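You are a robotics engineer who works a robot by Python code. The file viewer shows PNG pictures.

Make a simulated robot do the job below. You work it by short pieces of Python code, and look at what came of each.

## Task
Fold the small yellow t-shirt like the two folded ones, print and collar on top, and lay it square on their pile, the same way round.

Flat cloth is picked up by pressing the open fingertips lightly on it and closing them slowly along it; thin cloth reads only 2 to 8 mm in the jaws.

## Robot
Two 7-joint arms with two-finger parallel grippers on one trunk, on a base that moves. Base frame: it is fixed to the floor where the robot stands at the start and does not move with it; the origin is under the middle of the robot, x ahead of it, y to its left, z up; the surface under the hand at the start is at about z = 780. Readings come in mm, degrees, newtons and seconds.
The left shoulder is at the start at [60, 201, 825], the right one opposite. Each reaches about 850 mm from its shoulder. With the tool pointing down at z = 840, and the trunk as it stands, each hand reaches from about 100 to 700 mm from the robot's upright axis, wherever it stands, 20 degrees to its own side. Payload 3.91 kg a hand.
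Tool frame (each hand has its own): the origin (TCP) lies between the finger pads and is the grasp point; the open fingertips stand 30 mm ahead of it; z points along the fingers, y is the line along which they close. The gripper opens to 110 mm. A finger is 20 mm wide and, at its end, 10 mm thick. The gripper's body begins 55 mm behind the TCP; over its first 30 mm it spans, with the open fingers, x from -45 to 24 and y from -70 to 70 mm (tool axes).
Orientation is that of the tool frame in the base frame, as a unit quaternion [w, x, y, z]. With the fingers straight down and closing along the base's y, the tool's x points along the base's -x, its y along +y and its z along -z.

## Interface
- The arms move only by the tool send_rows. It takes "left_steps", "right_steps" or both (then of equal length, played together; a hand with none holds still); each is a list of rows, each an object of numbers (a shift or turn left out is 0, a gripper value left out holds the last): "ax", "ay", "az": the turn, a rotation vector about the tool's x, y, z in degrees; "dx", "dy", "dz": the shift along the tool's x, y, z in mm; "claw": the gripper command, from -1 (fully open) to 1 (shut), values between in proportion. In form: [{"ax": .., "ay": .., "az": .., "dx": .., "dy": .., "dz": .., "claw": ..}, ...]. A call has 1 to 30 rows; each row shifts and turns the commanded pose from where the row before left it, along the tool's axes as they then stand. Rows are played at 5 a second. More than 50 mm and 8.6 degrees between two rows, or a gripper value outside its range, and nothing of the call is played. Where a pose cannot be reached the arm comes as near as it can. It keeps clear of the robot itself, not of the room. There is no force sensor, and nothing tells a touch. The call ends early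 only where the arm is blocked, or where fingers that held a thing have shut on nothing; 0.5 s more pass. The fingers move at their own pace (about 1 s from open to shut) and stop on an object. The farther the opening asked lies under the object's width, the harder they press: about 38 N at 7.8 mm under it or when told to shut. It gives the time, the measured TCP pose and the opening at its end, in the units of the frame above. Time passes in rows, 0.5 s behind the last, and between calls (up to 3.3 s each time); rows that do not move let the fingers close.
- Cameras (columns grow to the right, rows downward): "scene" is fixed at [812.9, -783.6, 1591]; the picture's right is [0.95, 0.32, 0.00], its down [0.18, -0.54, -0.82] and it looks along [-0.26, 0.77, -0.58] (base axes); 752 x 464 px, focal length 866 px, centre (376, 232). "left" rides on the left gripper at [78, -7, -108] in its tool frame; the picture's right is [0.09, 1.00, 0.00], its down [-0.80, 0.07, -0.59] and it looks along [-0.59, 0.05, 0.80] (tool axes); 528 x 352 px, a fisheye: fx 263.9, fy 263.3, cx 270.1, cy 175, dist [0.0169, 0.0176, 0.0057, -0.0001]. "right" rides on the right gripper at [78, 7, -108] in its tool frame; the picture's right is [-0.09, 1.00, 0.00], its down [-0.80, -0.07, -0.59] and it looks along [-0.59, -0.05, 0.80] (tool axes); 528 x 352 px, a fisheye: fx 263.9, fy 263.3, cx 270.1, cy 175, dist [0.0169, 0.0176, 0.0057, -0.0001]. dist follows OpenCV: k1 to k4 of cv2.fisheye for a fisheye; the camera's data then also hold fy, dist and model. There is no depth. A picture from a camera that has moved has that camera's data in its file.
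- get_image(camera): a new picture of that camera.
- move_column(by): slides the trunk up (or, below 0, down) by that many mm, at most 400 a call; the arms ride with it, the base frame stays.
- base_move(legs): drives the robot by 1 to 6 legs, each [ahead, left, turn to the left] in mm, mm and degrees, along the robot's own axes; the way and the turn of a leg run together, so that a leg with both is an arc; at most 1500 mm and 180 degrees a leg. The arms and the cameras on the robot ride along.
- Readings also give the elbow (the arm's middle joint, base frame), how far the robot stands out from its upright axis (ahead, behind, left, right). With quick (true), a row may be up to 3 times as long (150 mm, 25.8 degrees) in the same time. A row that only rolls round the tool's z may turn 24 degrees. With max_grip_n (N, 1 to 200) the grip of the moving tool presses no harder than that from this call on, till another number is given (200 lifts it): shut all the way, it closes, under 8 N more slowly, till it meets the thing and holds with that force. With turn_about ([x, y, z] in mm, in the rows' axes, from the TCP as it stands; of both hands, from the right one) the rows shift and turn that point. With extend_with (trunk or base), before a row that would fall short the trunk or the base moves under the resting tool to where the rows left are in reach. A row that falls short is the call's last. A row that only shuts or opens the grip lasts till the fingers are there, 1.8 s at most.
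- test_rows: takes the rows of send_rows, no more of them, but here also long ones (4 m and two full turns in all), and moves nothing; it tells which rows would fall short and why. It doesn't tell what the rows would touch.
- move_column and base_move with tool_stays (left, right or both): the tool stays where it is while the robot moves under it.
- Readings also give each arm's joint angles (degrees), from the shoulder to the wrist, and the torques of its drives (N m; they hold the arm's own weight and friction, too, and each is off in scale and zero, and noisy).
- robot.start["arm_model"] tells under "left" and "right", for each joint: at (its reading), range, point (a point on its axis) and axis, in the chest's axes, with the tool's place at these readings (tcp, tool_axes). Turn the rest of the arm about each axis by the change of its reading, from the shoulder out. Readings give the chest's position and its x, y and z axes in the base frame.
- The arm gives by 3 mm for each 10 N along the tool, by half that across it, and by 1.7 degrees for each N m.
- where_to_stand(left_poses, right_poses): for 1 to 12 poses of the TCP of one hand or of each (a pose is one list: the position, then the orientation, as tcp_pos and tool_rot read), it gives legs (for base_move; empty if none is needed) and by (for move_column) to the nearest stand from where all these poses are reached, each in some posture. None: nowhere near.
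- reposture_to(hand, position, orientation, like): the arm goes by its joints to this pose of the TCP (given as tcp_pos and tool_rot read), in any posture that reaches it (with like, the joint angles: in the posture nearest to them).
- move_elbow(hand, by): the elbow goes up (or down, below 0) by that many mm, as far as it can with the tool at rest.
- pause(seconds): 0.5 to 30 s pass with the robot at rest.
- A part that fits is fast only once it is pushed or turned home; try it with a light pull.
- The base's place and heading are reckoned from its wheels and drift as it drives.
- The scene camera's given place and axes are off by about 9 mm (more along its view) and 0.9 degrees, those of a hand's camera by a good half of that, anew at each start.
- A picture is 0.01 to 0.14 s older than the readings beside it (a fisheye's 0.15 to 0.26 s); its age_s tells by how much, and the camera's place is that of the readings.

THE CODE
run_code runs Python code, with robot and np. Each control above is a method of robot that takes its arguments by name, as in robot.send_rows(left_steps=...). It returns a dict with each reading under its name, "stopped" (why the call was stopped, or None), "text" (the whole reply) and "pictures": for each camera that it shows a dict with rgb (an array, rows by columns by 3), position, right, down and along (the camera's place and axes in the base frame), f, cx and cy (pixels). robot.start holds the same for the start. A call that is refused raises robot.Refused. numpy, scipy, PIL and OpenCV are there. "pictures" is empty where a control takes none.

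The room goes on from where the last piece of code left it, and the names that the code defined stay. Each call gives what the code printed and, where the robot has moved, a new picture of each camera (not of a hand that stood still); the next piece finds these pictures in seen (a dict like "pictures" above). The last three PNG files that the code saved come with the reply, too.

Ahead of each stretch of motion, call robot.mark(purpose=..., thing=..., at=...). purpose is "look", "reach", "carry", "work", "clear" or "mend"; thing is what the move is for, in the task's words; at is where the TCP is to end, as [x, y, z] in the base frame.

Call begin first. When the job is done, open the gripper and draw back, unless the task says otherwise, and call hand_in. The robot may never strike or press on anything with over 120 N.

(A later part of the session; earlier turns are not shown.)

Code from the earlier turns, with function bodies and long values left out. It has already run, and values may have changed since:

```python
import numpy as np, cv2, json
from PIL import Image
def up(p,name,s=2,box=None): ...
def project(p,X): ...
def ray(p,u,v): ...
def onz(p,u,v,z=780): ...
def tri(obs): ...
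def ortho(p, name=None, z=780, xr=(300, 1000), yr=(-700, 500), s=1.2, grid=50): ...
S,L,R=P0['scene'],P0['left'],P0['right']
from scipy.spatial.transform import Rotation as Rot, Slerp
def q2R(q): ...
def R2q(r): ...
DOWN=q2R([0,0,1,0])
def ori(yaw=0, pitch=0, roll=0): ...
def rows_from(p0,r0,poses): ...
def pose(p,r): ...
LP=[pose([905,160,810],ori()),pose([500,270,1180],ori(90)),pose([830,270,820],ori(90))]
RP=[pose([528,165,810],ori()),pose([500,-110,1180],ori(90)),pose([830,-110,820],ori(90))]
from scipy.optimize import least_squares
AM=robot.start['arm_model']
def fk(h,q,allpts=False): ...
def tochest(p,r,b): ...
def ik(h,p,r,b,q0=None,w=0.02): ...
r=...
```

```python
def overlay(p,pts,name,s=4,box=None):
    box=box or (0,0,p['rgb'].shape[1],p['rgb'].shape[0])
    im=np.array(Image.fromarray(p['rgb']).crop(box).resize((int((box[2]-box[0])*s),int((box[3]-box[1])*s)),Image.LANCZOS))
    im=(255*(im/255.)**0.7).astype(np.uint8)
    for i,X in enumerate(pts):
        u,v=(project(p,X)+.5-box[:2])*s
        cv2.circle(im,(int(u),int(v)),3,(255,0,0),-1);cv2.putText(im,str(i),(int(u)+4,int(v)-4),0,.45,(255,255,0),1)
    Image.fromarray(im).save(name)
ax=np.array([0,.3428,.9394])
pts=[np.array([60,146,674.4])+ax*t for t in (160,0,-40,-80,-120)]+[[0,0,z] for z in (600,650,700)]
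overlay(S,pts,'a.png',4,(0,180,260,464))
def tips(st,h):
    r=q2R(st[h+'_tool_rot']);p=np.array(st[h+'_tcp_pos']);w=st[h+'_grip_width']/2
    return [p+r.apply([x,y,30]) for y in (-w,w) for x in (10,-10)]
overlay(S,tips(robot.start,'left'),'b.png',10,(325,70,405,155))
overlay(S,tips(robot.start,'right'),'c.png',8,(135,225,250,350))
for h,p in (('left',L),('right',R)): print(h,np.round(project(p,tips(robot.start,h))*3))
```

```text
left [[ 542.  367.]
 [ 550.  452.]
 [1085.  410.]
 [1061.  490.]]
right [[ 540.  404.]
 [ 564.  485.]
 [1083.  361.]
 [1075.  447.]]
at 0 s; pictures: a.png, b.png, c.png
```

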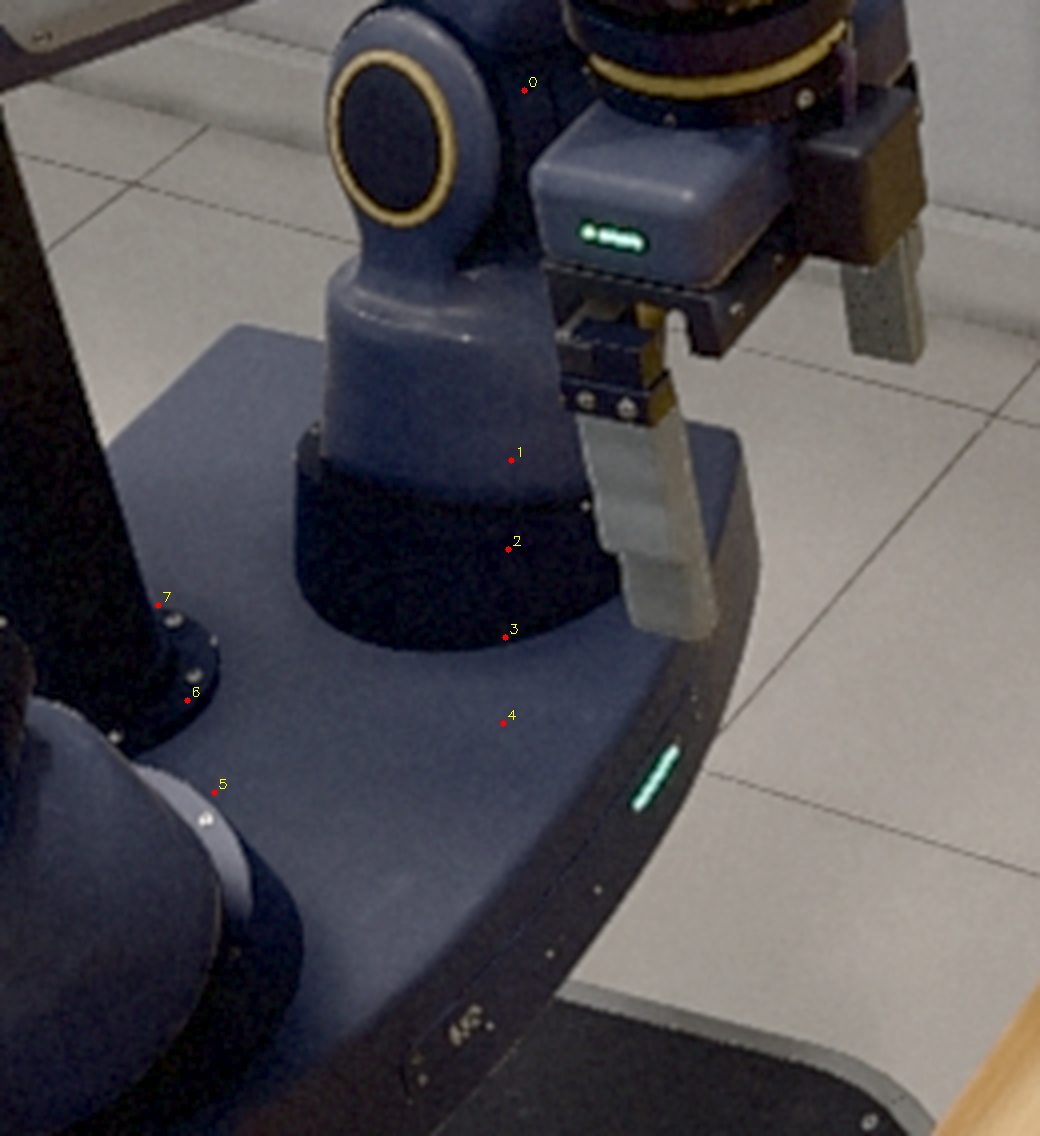

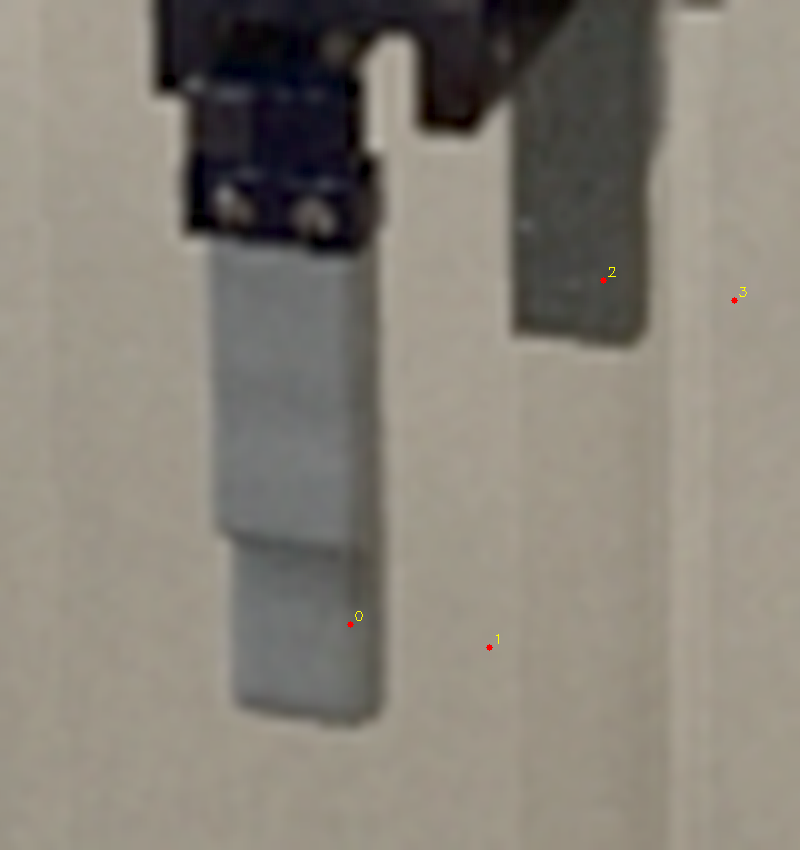

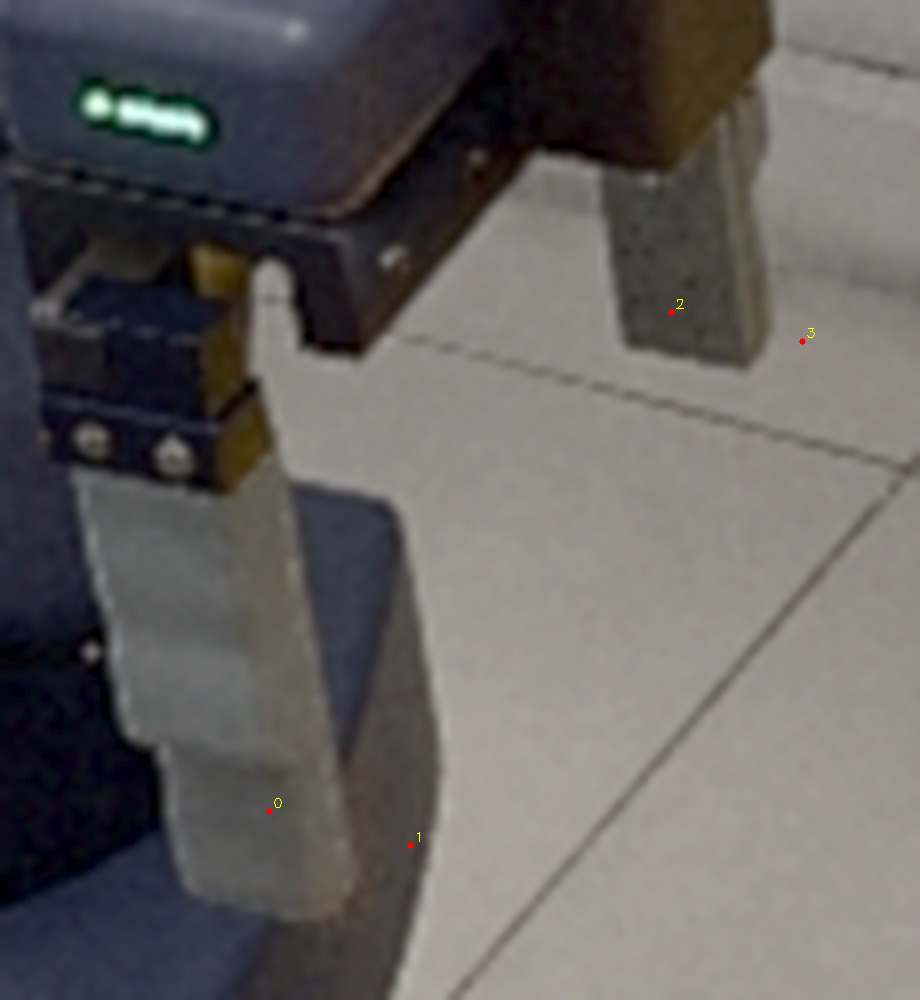

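```python
def rel(p,r,b,cur=(0,0,0,0)):
    pc,rc=tochest(p,r,b);Rc=Rot.from_euler('z',cur[2],degrees=True)
    return Rc.apply(pc)+[cur[0],cur[1],825+cur[3]],Rc*rc
st=robot.start
def dry(LP,RP,b,cur=(0,0,0,0)):
    l=rows_from(np.array(st['left_tcp_pos']),q2R(st['left_tool_rot']),[rel(p,r,b,cur) for p,r in LP])
    rr=rows_from(np.array(st['right_tcp_pos']),q2R(st['right_tool_rot']),[rel(p,r,b,cur) for p,r in RP])
    try: print(robot.test_rows(left_steps=l,right_steps=rr)['text'])
    except robot.Refused as e: print('refused',e)
B=(225,100,-20,250)
print('step1')
dry([([905,160,900],ori()),([905,160,808],ori()),([880,200,1000],ori(10)),([760,300,1150],ori(50)),([500,320,1180],ori(90)),([815,320,820],ori(90))],
    [([528,165,900],ori()),([528,165,808],ori()),([510,130,1000],ori(10)),([515,10,1150],ori(50)),([500,-60,1180],ori(90)),([815,-60,820],ori(90))],B)
print('step2')
dry([([510,220,900],ori(90)),([510,220,808],ori(90)),([640,220,930],ori(90)),([780,220,820],ori(90))],
    [([580,-60,900],ori(90)),([580,-60,808],ori(90)),([640,-60,870],ori(90)),([700,-60,820],ori(90))],B)
for pl,pr in [(0,20),(0,30),(10,30)]:
  print('step3',pl,pr)
  dry([([800,-50,900],ori(0,pl)),([800,-50,808],ori(0,pl)),([800,140,1000],ori(0,pl)),([800,340,830],ori(0,pl))],
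    [([660,-50,900],ori(0,pr)),([660,-50,808],ori(0,pr)),([660,140,1000],ori(0,pr)),([660,340,830],ori(0,pr))],B)
```

```text
step1
every row is in reach
step2
left hand would fall short: row 1, 2, 3 (row 1: the arm would meet the robot's body; short by 49.0 mm and 11.0 degrees; another posture of the arm reaches the last pose; with extend_with the robot looks for a place from which the rows are in reach)
step3 0 20
every row is in reach
step3 0 30
every row is in reach
step3 10 30
every row is in reach
at 0 s; pictures: scene
```

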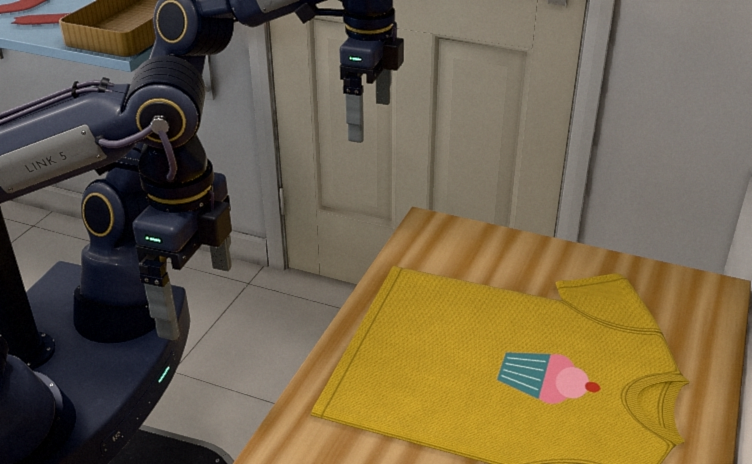

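```python
def plan_test(B,xf=845):
    print('==',B)
    dry([([905,160,900],ori()),([905,160,808],ori()),([880,200,1000],ori(10)),([760,300,1150],ori(50)),([520,310,1180],ori(90)),([xf,310,820],ori(90))],
    [([528,165,900],ori()),([528,165,808],ori()),([528,130,1000],ori(10)),([525,10,1150],ori(50)),([520,-70,1180],ori(90)),([xf,-70,820],ori(90))],B)
    dry([([xf-305,210,900],ori(90)),([xf-305,210,808],ori(90)),([xf-175,210,930],ori(90)),([xf-35,210,820],ori(90))],
    [([xf-235,-70,900],ori(90)),([xf-235,-70,808],ori(90)),([xf-175,-70,870],ori(90)),([xf-115,-70,820],ori(90))],B)
    for pl,pr in [(0,15),(0,25)]:
      dry([([xf-15,-60,900],ori(0,pl)),([xf-15,-60,808],ori(0,pl)),([xf-15,140,1000],ori(0,pl)),([xf-15,330,830],ori(0,pl))],
        [([xf-155,-60,900],ori(0,pr)),([xf-155,-60,808],ori(0,pr)),([xf-155,140,1000],ori(0,pr)),([xf-155,330,830],ori(0,pr))],B)
plan_test((225,60,0,250));plan_test((220,80,-8,250));plan_test((210,90,-12,250))
for B in [(210,-200,-10,250),(200,-200,-20,250),(190,-180,-30,250)]:
  for pr in (15,25):
    print('step4',B,pr)
    dry([([785,-250,1100],ori(0,0)),([785,-470,1070],ori(0,0)),([785,-220,860],ori(0,0))],[([645,-250,1100],ori(0,pr)),([645,-470,1070],ori(0,pr)),([645,-220,860],ori(0,pr))],B)
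```

```text
== (225, 60, 0, 250)
every row is in reach
every row is in reach
every row is in reach
every row is in reach
== (220, 80, -8, 250)
every row is in reach
every row is in reach
every row is in reach
every row is in reach
== (210, 90, -12, 250)
every row is in reach
every row is in reach
every row is in reach
every row is in reach
step4 (210, -200, -10, 250) 15
left hand would fall short: row 2, 3 (row 2: joint 4 at its end (1 is at the shoulder); short by 72.0 mm and 0.0 degrees; another posture of the arm reaches the last pose; with extend_with the robot looks for a place from which the rows are in reach)
step4 (210, -200, -10, 250) 25
left hand would fall short: row 2, 3 (row 2: joint 4 at its end (1 is at the shoulder); short by 72.0 mm and 0.0 degrees; another posture of the arm reaches the last pose; with extend_with the robot looks for a place from which the rows are in reach)
step4 (200, -200, -20, 250) 15
left hand would fall short: row 2 (row 2: joint 4 at its end (1 is at the shoulder); short by 23.0 mm and 0.0 degrees; another posture of the arm reaches the last pose; with extend_with the robot looks for a place from which the rows are in reach)
step4 (200, -200, -20, 250) 25
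left hand would fall short: row 2 (row 2: joint 4 at its end (1 is at the shoulder); short by 23.0 mm and 0.0 degrees; another posture of the arm reaches the last pose; with extend_with the robot looks for a place from which the rows are in reach)
step4 (190, -180, -30, 250) 15
every row is in reach
step4 (190, -180, -30, 250) 25
every row is in reach
at 0 s; pictures: scene
```

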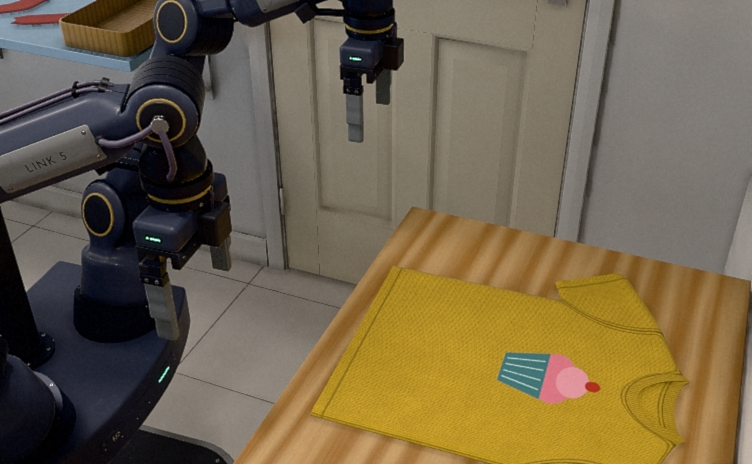

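```python
def show(r):
    print(r['stopped'],'t',r['time'])
    for h in ('left','right'):
        print(h,r[h+'_tcp_pos'],r[h+'_tool_rot'],'w',r[h+'_grip_width'],'q',r[h+'_joint angles'],'tq',r[h+'_joint torques'],'el',r[h+'_elbow'])
    print('base',r['robot x, y, heading'],'chest',r['chest position'],r['stands out'])
robot.mark(purpose='reach',thing='small yellow t-shirt',at=[905,160,810])
st=robot.move_column(by=250,tool_stays='both');show(st)
if st['stopped'] is None:
    st=robot.base_move(legs=[[220,68,-6]]);show(st)
print(st['text'])
```

```text
None t 4.1
left [468.4, 248.7, 1055.4] [-0.001, 0.0, 1.0, 0.0] w 110.0 q [-5.2, 20.9, -3.1, 92.5, -20.4, 68.8, 10.1] tq [-4.94, -11.1, 2.37, -8.34, 0.08, 0.18, -0.04] el [180.0, 299.0, 1374.0]
right [411.7, -169.6, 1039.1] [-0.002, 0.0, 1.0, 0.0] w 110.0 q [-12.4, 17.5, 2.1, 106.2, -22.5, 63.5, 25.9] tq [-4.2, -8.8, 2.35, -5.72, 0.06, 0.19, 0.03] el [159.0, -291.0, 1384.1]
base [-1.6, 2.5, -0.2] chest [1.9, 0.2, 1073.9] [510.0, 290.0, 360.0, 360.0]
None t 6.2
left [719.4, 256.1, 1056.0] [-0.001, 0.051, 0.999, 0.0] w 110.0 q [-5.2, 20.9, -3.1, 92.3, -20.4, 68.9, 10.1] tq [-4.78, -11.25, 2.43, -7.31, 0.12, 0.05, -0.05] el [437.0, 336.0, 1374.0]
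right [620.4, -154.2, 1039.6] [-0.002, 0.051, 0.999, 0.0] w 110.0 q [-12.4, 17.4, 2.1, 106.1, -22.5, 63.7, 25.8] tq [-4.14, -8.84, 2.28, -5.25, 0.05, 0.15, 0.02] el [356.0, -250.0, 1384.0]
base [225.9, 58.5, -5.8] chest [229.9, 56.3, 1073.8] [510.0, 290.0, 360.0, 360.0]
time: 6.2
left_tcp_pos: [719.4, 256.1, 1056.0]
left_tool_rot: [-0.001, 0.051, 0.999, 0.0]
left_grip_width: 110.0
left_joint angles: [-5.2, 20.9, -3.1, 92.3, -20.4, 68.9, 10.1]
left_joint torques: [-4.78, -11.25, 2.43, -7.31, 0.12, 0.05, -0.05]
left_elbow: [437.0, 336.0, 1374.0]
right_tcp_pos: [620.4, -154.2, 1039.6]
right_tool_rot: [-0.002, 0.051, 0.999, 0.0]
right_grip_width: 110.0
right_joint angles: [-12.4, 17.4, 2.1, 106.1, -22.5, 63.7, 25.8]
right_joint torques: [-4.14, -8.84, 2.28, -5.25, 0.05, 0.15, 0.02]
right_elbow: [356.0, -250.0, 1384.0]
trunk travel left (down, up): [-518.0, 72.0]
robot x, y, heading: [225.9, 58.5, -5.8]
stands out: [510.0, 290.0, 360.0, 360.0]
chest position: [229.9, 56.3, 1073.8]
chest axes: [[0.9948, -0.1018, -0.002], [0.1018, 0.9948, -0.0002], [0.002, 0.0, 1.0]]
at 6 s; pictures: scene, right, left
```

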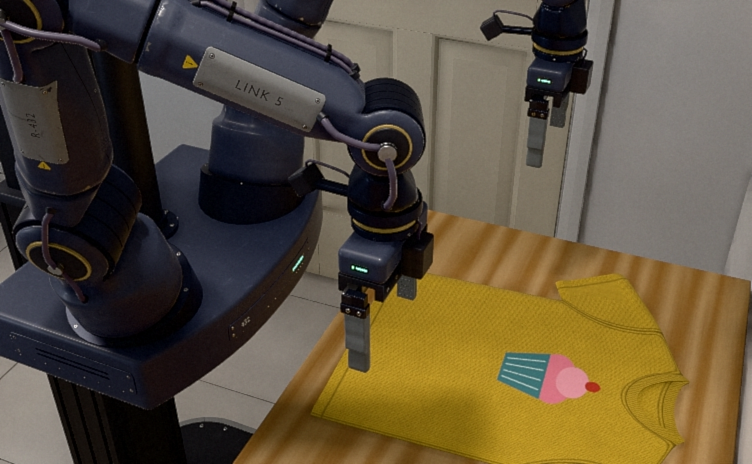

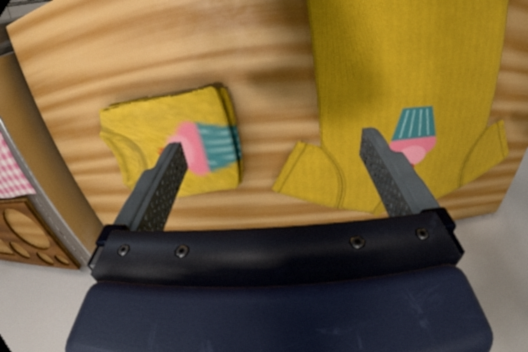

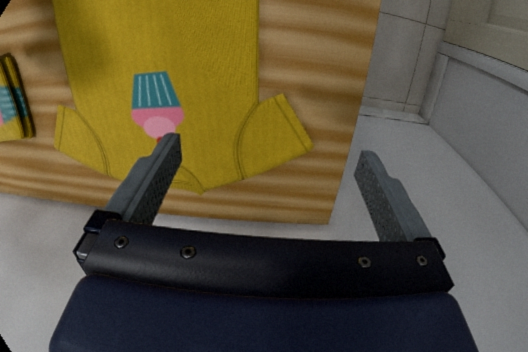

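```python
def grab(cam,n=1):
    ps=[]
    for i in range(n):
        r=robot.get_image(camera=cam)
        ps.append(r['pictures'][cam] if 'pictures' in r else r)
    p=dict(ps[-1]);p['rgb']=np.mean([q['rgb'].astype(float) for q in ps],0).round().astype(np.uint8);return p
st1=st
S1,L1,R1=grab('scene',3),grab('left',3),grab('right',3)
print({k:v for k,v in L1.items() if k!='rgb'})
up(S1,'s.png',2);up(L1,'l.png',3);up(R1,'r.png',3)
```

```text
{'position': array([ 641.5,  256.6, 1164.9]), 'right': array([ 1.390e-02,  9.999e-01, -9.000e-04]), 'down': array([ 0.8051, -0.0107,  0.593 ]), 'along': array([ 0.5929, -0.009 , -0.8052]), 'f': 263.9, 'cx': 270.1, 'cy': 175.0, 'fy': 263.3, 'dist': array([ 0.0169,  0.0176,  0.0057, -0.0001]), 'model': 'fisheye', 'age_s': 0.18}
at 6 s; pictures: s.png, l.png, r.png
```

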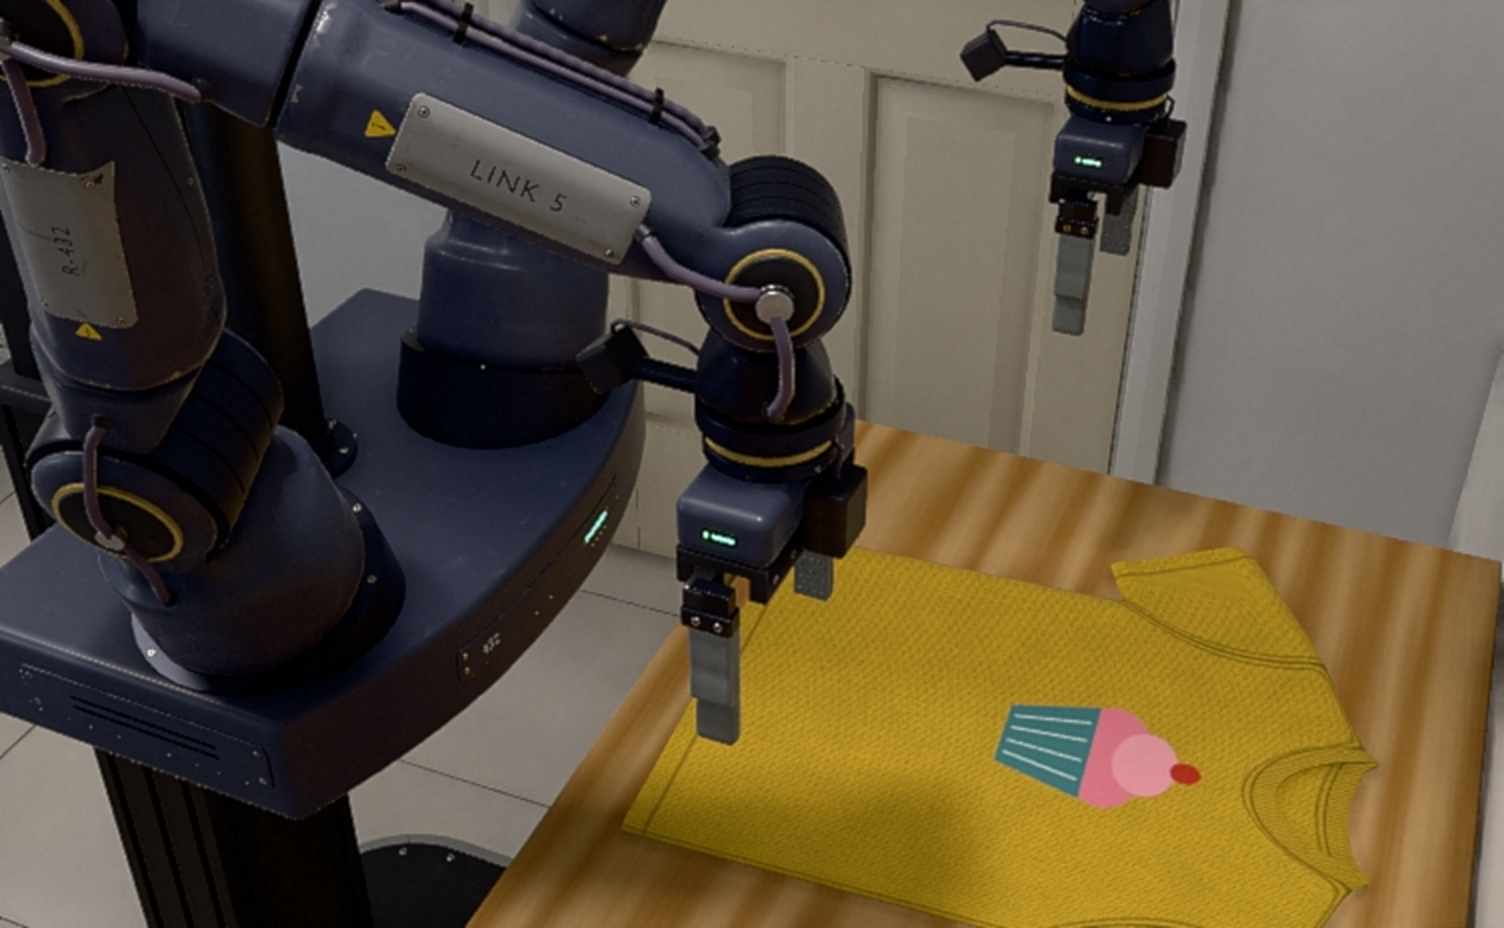

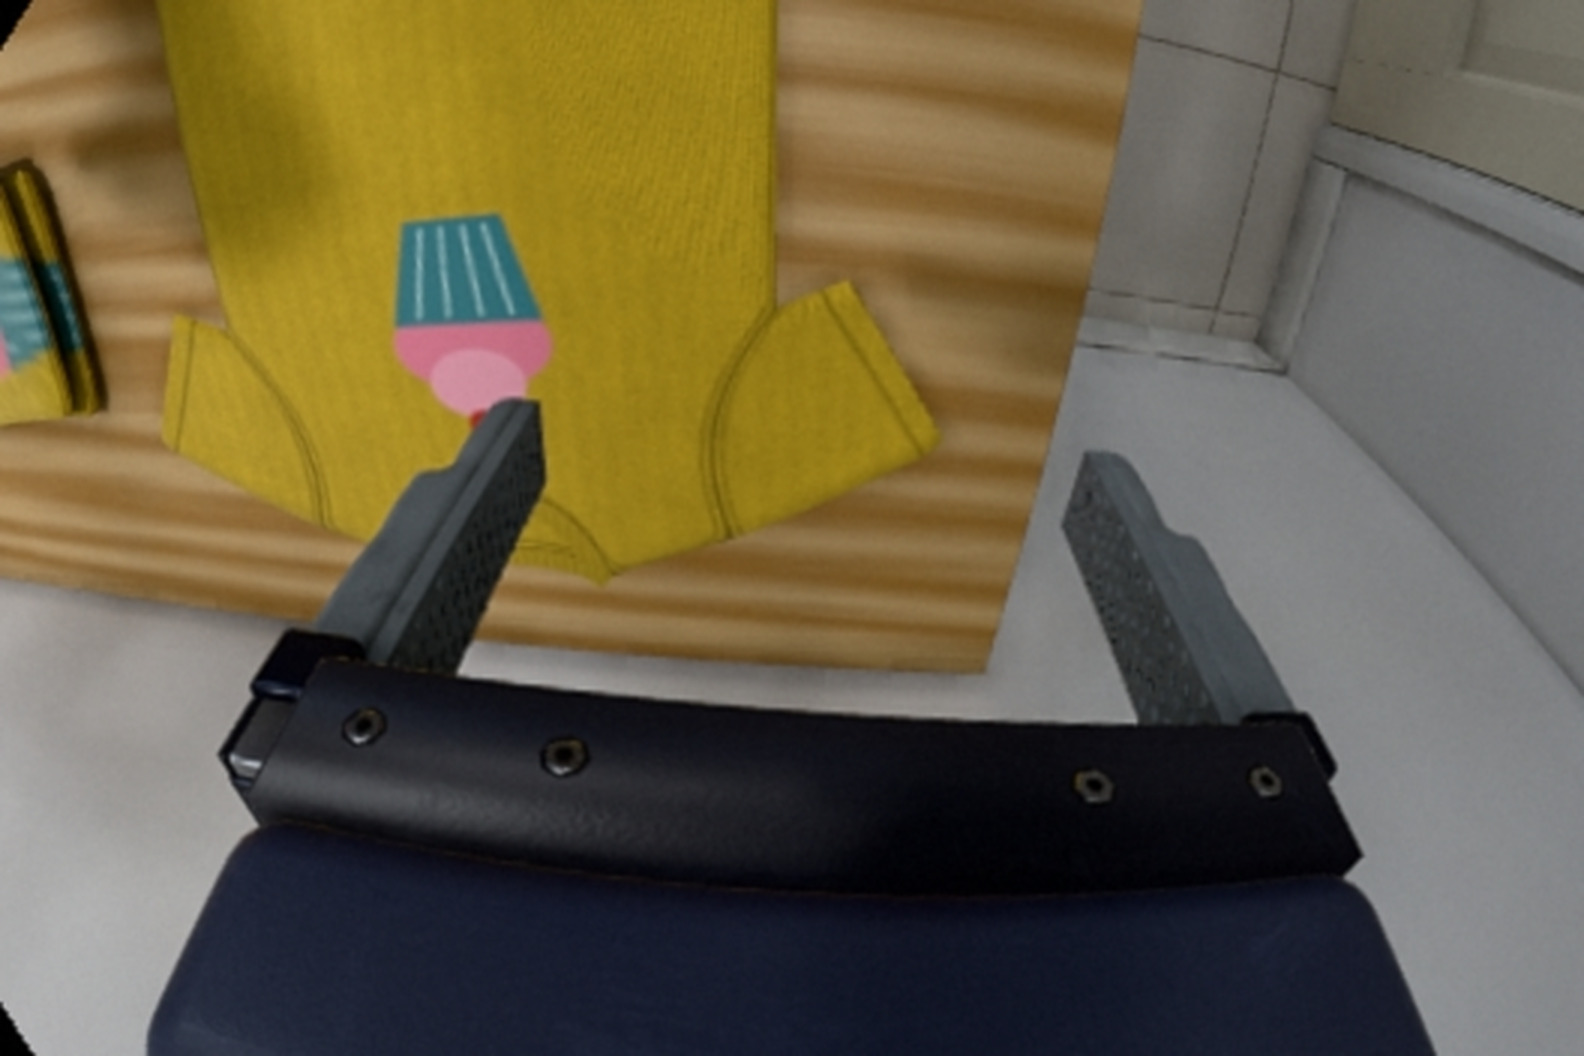

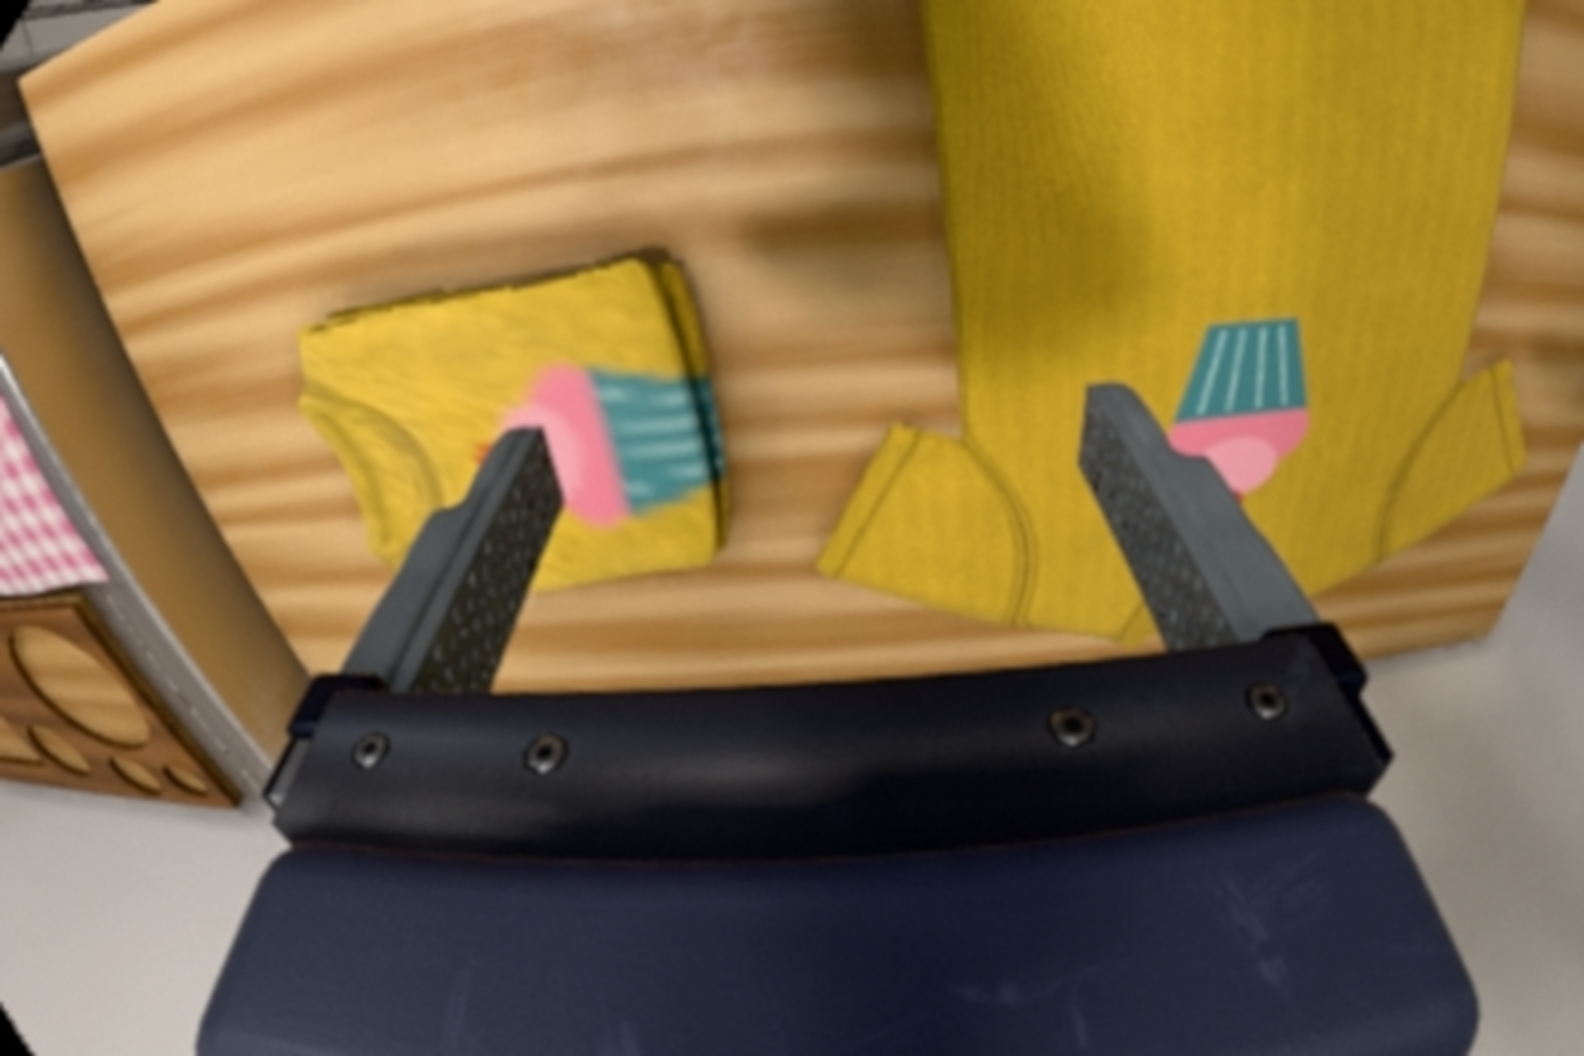

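```python
st0=robot.start
F={'hemL':{'S':(787,533),'L0':(792,279),'R0':(1474,360)},
'hemR':{'S':(623,828),'L0':(225,254),'R0':(981,353)},
'slLlow':{'S':(1112,564),'L0':(808,647),'R0':(1396,643),'L1':(849,281),'R1':(1508,360)},
'slLtop':{'S':(1240,547),'L1':(941,437),'R1':(1527,465)},
'slRlow':{'L0':(262,580),'L1':(175,316),'R1':(897,423)},
'slRtop':{'L0':(243,653),'L1':(163,437),'R1':(817,567)},
'cbL':{'S':(1012,705),'L0':(545,574),'L1':(499,214),'R1':(1297,319)},
'cbR':{'S':(995,759),'L1':(403,223),'R1':(1210,325)},
'crL':{'S':(1100,708),'L0':(574,643),'L1':(540,320),'R1':(1306,407)},
'crR':{'S':(1078,797),'L1':(396,327),'R1':(1175,422)},
'colL':{'S':(1378,765),'L1':(604,586)},'colR':{'S':(1368,884),'R1':(1128,647)},
'pitL':{'S':(1122,601),'L1':(775,306),'L0':(752,655)},
'tFL':{'S':(825,414),'L0':(1133,277)},'tBL':{'S':(1499,562),'L1':(986,673),'R1':(1487,637)},'tFR':{'R0':(146,315),'R1':(18,80)}}
V={'S':('scene',S,2,1),'L0':('left',L,3,0),'R0':('right',R,3,0),'L1':('left',L1,3,1),'R1':('right',R1,3,1)}
def corr(p,c):
    M=np.array([p['right'],p['down'],p['along']]).T
    u,_,vt=np.linalg.svd(M);M=u@vt
    M2=M@cv2.Rodrigues(np.radians(np.array(c[3:6],float)))[0];q=dict(p)
    q['position']=p['position']+M@c[:3];q['right'],q['down'],q['along']=M2.T;return q
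def drift(p,d):
    Rz=cv2.Rodrigues(np.array([0,0,np.radians(d[2])]))[0];q=dict(p)
    q['position']=Rz@p['position']+[d[0],d[1],0]
    for k in ('right','down','along'): q[k]=Rz@p[k]
    return q
def tp(s,h,loc): return np.array(s[h+'_tcp_pos'])+q2R(s[h+'_tool_rot']).apply(loc)
FS=[(st0,'left',[0,55,30],(325+57.5,70+34.0),0),(st0,'left',[0,-63,30],(325+29.8,70+71.5),0),
    (st0,'right',[0,55,30],(135+687/8,225+357/8),0),(st0,'right',[0,-63,30],(135+252/8,225+908/8),0),
    (st1,'left',[0,55,30],(1114/2,252/2),1),(st1,'left',[0,-63,30],(1066/2,332.5/2),1),
    (st1,'right',[0,55,30],(812/2,596.5/2),1),(st1,'right',[0,-63,30],(715.5/2,740/2),1)]
FH=[('L1','left',[0,-55,30],(543,443)),('L1','left',[0,55,30],(1075,487)),('R1','right',[0,-55,30],(552.5,464)),('R1','right',[0,55,30],(1084,423.5))]
names=list(F)
def unpack(x): return {'scene':x[:6],'left':x[6:12],'right':x[12:18]},x[18:21],x[21],x[22],x[23:].reshape(-1,2)
def res(x):
    C,d,zt,th,XY=unpack(x);o=[]
    cams={k:(corr(p,C[c]) if fr else drift(corr(p,C[c]),d)) for k,(c,p,s,fr) in V.items()}
    for n,xy in zip(names,XY):
        X=np.r_[xy,zt+(0 if n[0]=='t' else th)]
        for k,uv in F[n].items(): o+=list((project(cams[k],X)-np.array(uv)/V[k][2])/0.7)
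    Rz=cv2.Rodrigues(np.array([0,0,np.radians(d[2])]))[0]
    for s,h,loc,uv,fr in FS:
        X=tp(s,h,loc)
        if not fr: X=Rz@X+[d[0],d[1],0]
        o+=list((project(cams['S'],X)-uv)/0.9)
    for k,h,loc,uv in FH: o+=list((project(cams[k],tp(st1,h,loc))-np.array(uv)/3)/1.2)
    o+=list(C['scene']/[5,5,8,.5,.5,.5])+list(C['left']/[3,3,4,.35,.35,.35])+list(C['right']/[3,3,4,.35,.35,.35])+list(d/[4,4,.3])+[(th-3)/1.5]
    return np.array(o)
x0=np.r_[np.zeros(21),780,3,np.concatenate([onz(V[list(F[n])[0]][1],*(np.array(list(F[n].values())[0])/V[list(F[n])[0]][2]))[:2] for n in names])]
sol=least_squares(res,x0,loss='soft_l1');CAL,dr,zt,th,XY=unpack(sol.x)
cov=np.linalg.inv(sol.jac.T@sol.jac)
print({k:np.round(v,2) for k,v in CAL.items()},np.round(dr,2),'table',zt,'+-',cov[21,21]**.5,'th',th,'rms',np.sqrt(np.mean(sol.fun**2)),np.abs(sol.fun).max())
PT={n:xy for n,xy in zip(names,XY)}
for n in names: print(n,np.round(PT[n],1))
def cal(p,cam):
    return corr(p,CAL[cam])
def orthoc(p,cam,name,**k):
    q=cal(p,cam);q['cx']-=.5;q['cy']-=.5;return ortho(q,name,**k)
orthoc(S,'scene','a.png',z=zt+th,xr=(430,1030),yr=(-250,420),s=1.6)
orthoc(R1,'right','b.png',z=zt+36,xr=(580,860),yr=(-500,-180),s=3.5,grid=20)
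```

```text
{'scene': array([  5.3 ,   0.38, -12.77,   0.23,   0.44,   0.54]), 'left': array([-0.12, -4.41,  0.38,  1.03,  0.08, -0.4 ]), 'right': array([-1.35, -3.4 , -0.63,  0.12,  0.48, -0.06])} [ 3.7  -0.67  0.03] table 778.0439180158363 +- 2.0258875076191143 th 4.271122392285324 rms 0.7596760496501708 2.9566168130404273
hemL [511.3 240.3]
hemR [503.1 -88.4]
slLlow [758.9 273.7]
slLtop [848.2 326.7]
slRlow [ 747.9 -132.3]
slRtop [ 834.4 -189.6]
cbL [716.   98.9]
cbR [715.  44.]
crL [774.3 113. ]
crR [772.7  26.3]
colL [955.9 118.2]
colR [952.7   8.6]
pitL [771.7 235.8]
tFL [489.3 417.3]
tBL [1038.8  375.4]
tFR [ 414.6 -572.4]
at 6 s; pictures: a.png, b.png
```

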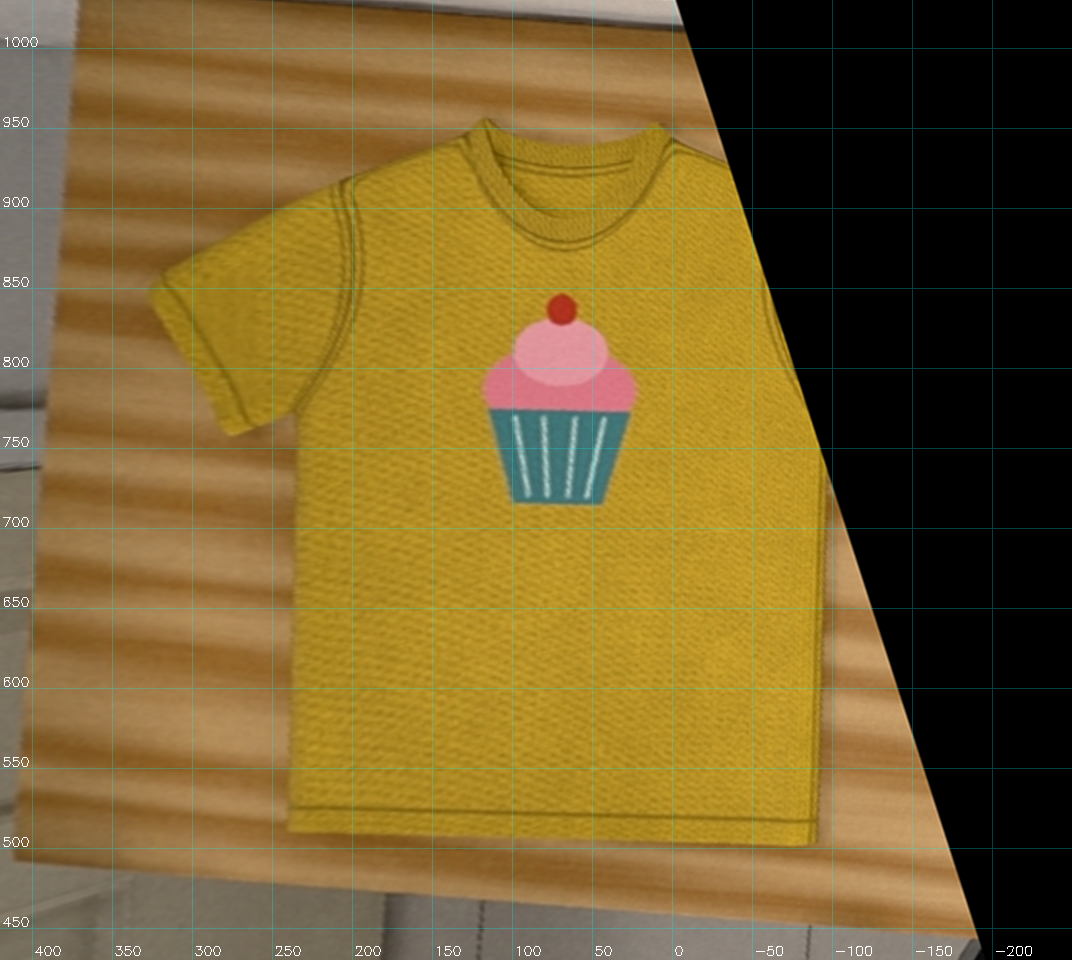

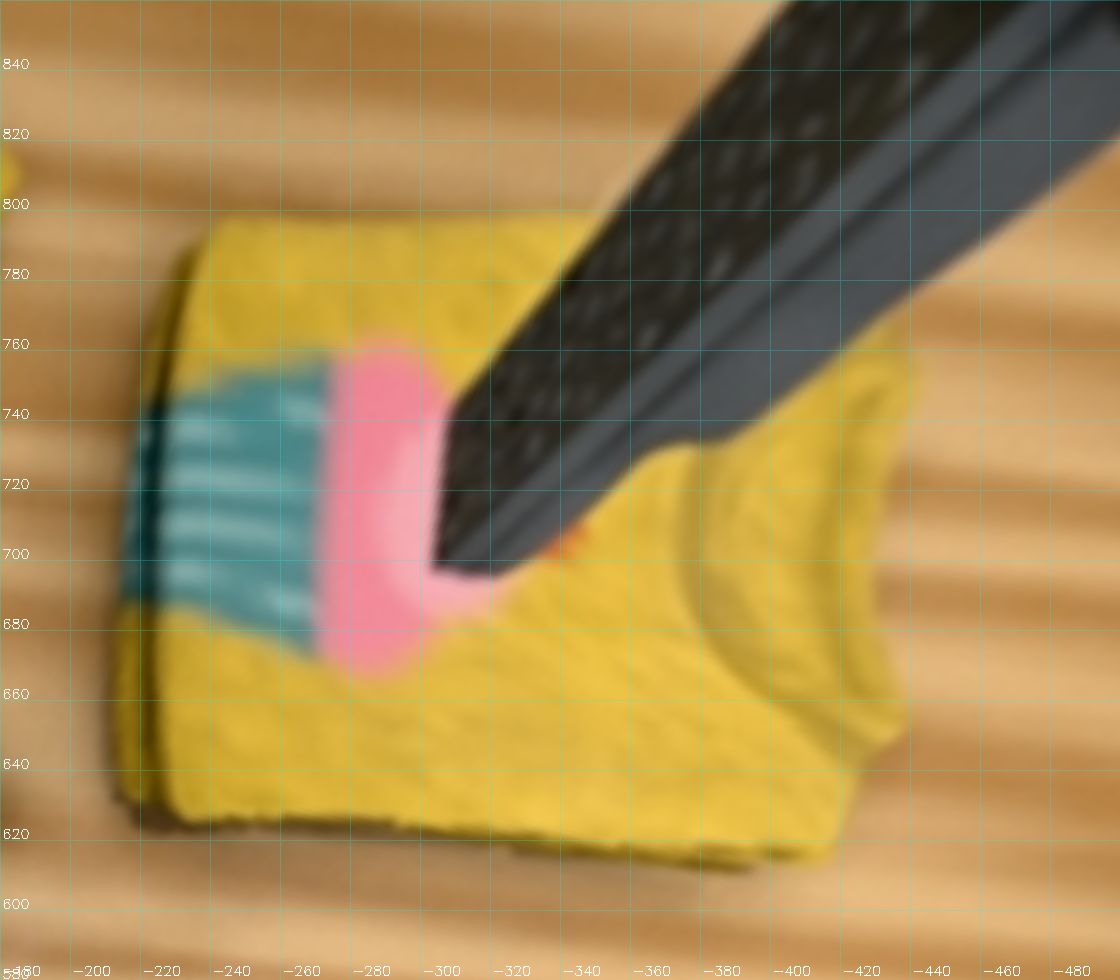

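```python
SA=grab('scene',8)
up(SA,'a.png',8,(300,370,440,464));up(SA,'b.png',8,(600,350,720,464));up(SA,'c.png',8,(535,255,675,350))
```

```text
at 6 s; pictures: a.png, b.png, c.png
```

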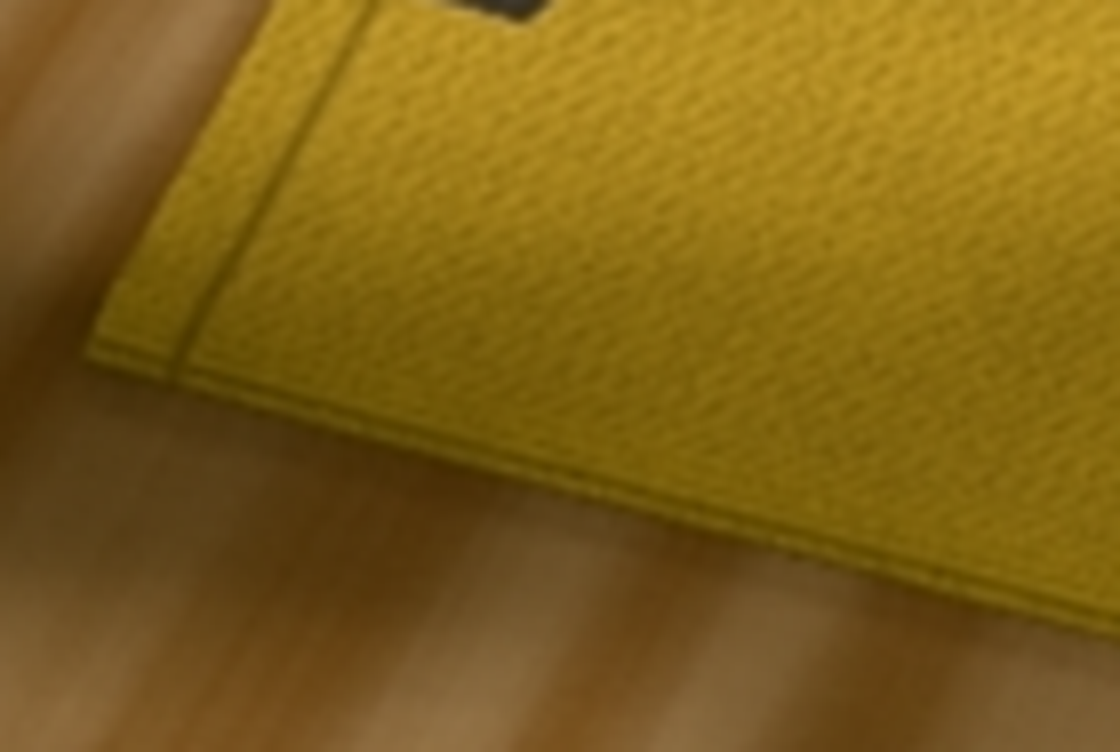

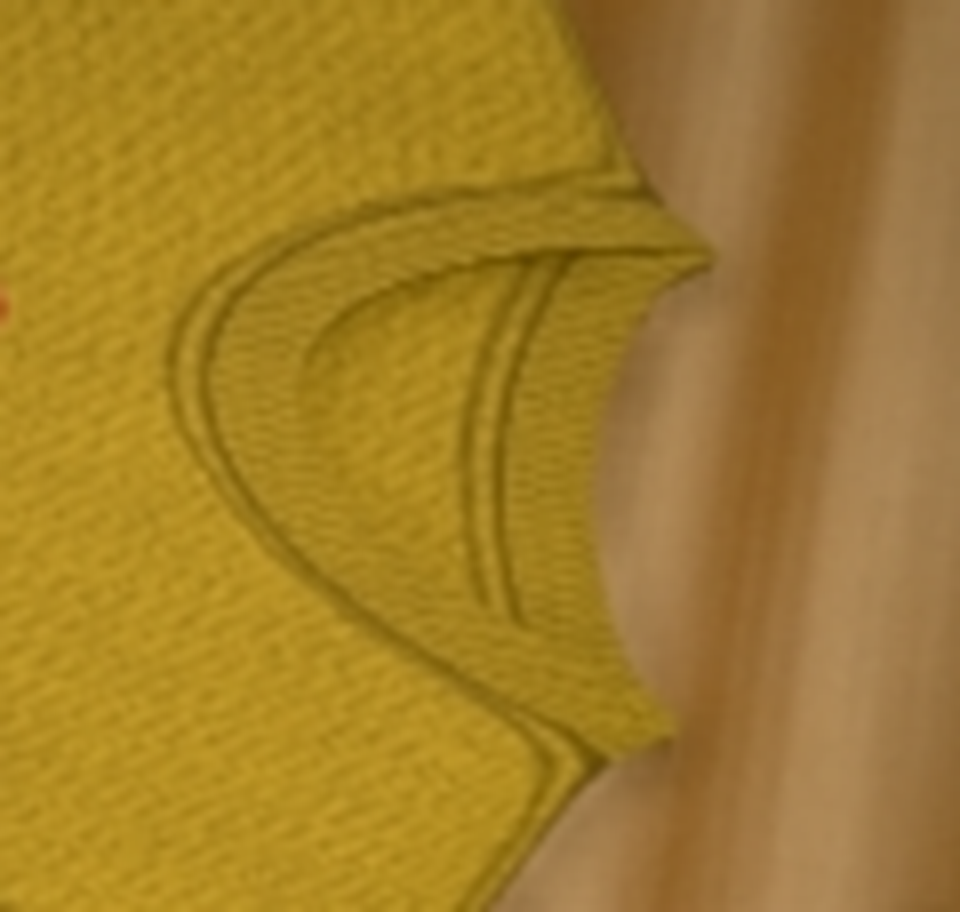

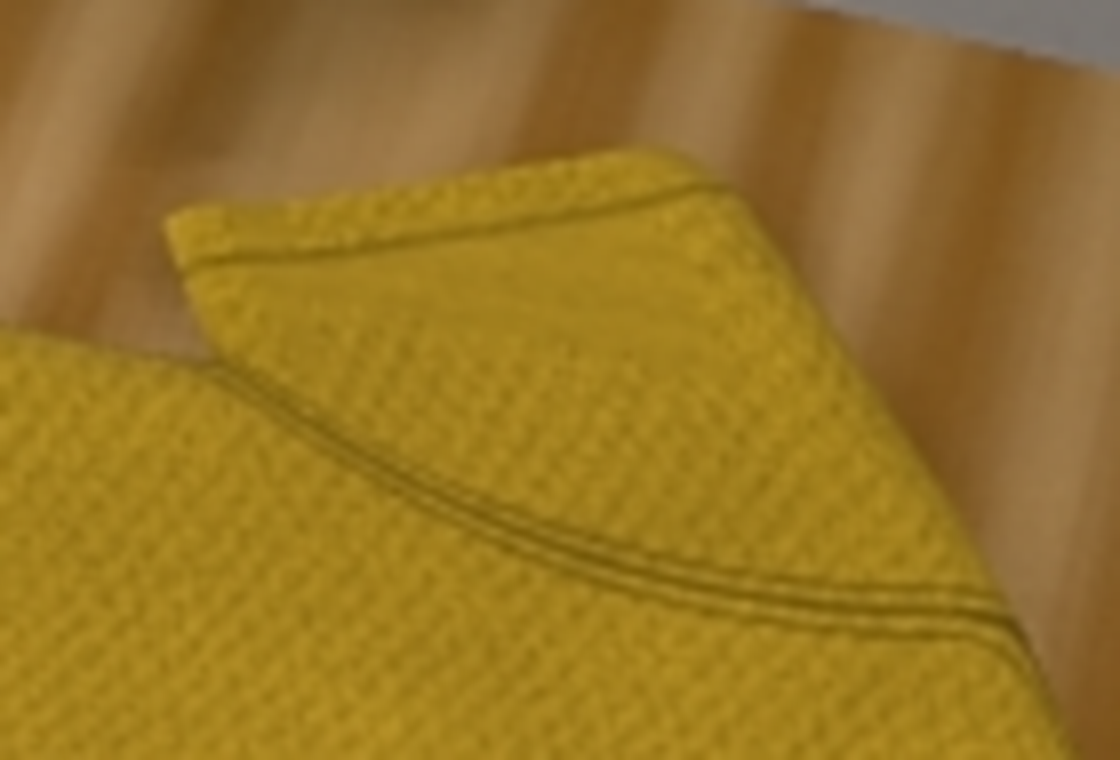

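```python
from scipy.interpolate import PchipInterpolator, CubicSpline
CMD={h:(np.array(st[h+'_tcp_pos']),q2R(st[h+'_tool_rot'])) for h in ('left','right')}
def ypr(r):
    # inverse of ori()
    M=(r*DOWN.inv());a,b,c=M.as_euler('ZYX',degrees=True);return np.array([a,-b,-c])
print(ypr(ori(30,10,5)))
def state(h): return np.r_[CMD[h][0],ypr(CMD[h][1]),st[h+'_grip_width']]
def ease(n,a=0.25):
    t=(np.arange(n)+.5)/n;v=np.minimum(1,np.minimum(t,1-t)/a);s=np.cumsum(v);return s/s[-1]
def spline(W,n,knots=None,a=0.25):
    W=np.array(W,float)
    if knots is None:
        d=np.linalg.norm(np.diff(W[:,:3],axis=0),axis=1)+1e-3;knots=np.r_[0,np.cumsum(d)]/d.sum()
    return PchipInterpolator(knots,W)(ease(n,a))
def mkrows(h,T,claw=True):
    return rows_from(*CMD[h],[(t[:3],ori(*t[3:6]),t[6] if claw else None) for t in T])
def stepmax(rows): return round(max(np.linalg.norm([r['dx'],r['dy'],r['dz']]) for r in rows),1),round(max(np.linalg.norm([r['ax'],r['ay'],r['az']]) for r in rows),1)
def go(TL=None,TR=None,claw=True,test=False,quiet=False,**kw):
    global st
    a={}
    if TL is not None: a['left_steps']=mkrows('left',TL,claw)
    if TR is not None: a['right_steps']=mkrows('right',TR,claw)
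    print({k:(len(v),stepmax(v)) for k,v in a.items()})
    t=robot.test_rows(**a)['text']
    if test or 'every row is in reach' not in t:
        print('TEST:',t);return None
    st=robot.send_rows(**a,**kw)
    for h,T in (('left',TL),('right',TR)):
        if T is not None:
            CMD[h]=(np.array(T[-1][:3],float),ori(*T[-1][3:6]))
            print(h,'err',np.round(np.array(st[h+'_tcp_pos'])-CMD[h][0],1),'ang',np.round(ypr(q2R(st[h+'_tool_rot']))-T[-1][3:6],1))
    if st['stopped'] or not quiet: show(st)
    return st
# chest front from the LED seen twice
Sc=cal(S,'scene')
def chestcam(p,s):
    A=np.array(s['chest axes']);hd=np.radians(s['robot x, y, heading'][2]);Rz=cv2.Rodrigues(np.array([0,0,hd]))[0];q=dict(p)
    q['position']=Rz.T@(p['position']-np.array(s['chest position']))
    for k in ('right','down','along'): q[k]=Rz.T@p[k]
    return q
print('LED in chest',tri([(chestcam(Sc,st0),164,374),(chestcam(Sc,st1),298,263.5)]))
print('432 in chest',tri([(chestcam(Sc,st0),116.5,436.5),(chestcam(Sc,st1),245.5,322)]))
o=(PT['hemL']+PT['hemR'])/2;u=(PT['colL']+PT['colR'])/2-o;u/=np.linalg.norm(u);v=np.array([-u[1],u[0]]);hd=np.degrees(np.arctan2(u[1],u[0]))
gL=o+402*u+92*v;gR=o+20*u+92*v;print(hd,gL,gR)
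TL=spline([state('left'),[*(gL+[-25,12]),920,hd,0,0,60],[*gL,830,hd,0,0,52]],15)
TR=spline([state('right'),[560,100,960,hd,0,0,70],[*(gR+[3,-4]),880,hd,0,0,54],[*gR,830,hd,0,0,52]],15)
go(TL,TR,test=True)
go(np.vstack([TL,[[*gL,807,hd,0,0,52]]]),np.vstack([TR,[[*gR,807,hd,0,0,52]]]),test=True)
```

```text
[30. 10.  5.]
LED in chest (array([ 173.49963707,   69.95399359, -216.25217294]), [array([-0.5, -0.3]), array([0.5, 0.4])])
432 in chest (array([ 170.19303881,  -67.70068735, -218.36003427]), [array([-1.1, -0.6]), array([1.2, 0.8])])
-1.6140385581830219 [911.6273246  156.63931874] [529.77888551 167.3989452 ]
{'left_steps': (15, (np.float64(31.5), np.float64(0.7))), 'right_steps': (15, (np.float64(41.4), np.float64(0.8)))}
TEST: every row is in reach
{'left_steps': (16, (np.float64(31.5), np.float64(0.7))), 'right_steps': (16, (np.float64(41.4), np.float64(0.8)))}
TEST: every row is in reach
at 6 s; pictures: scene
```

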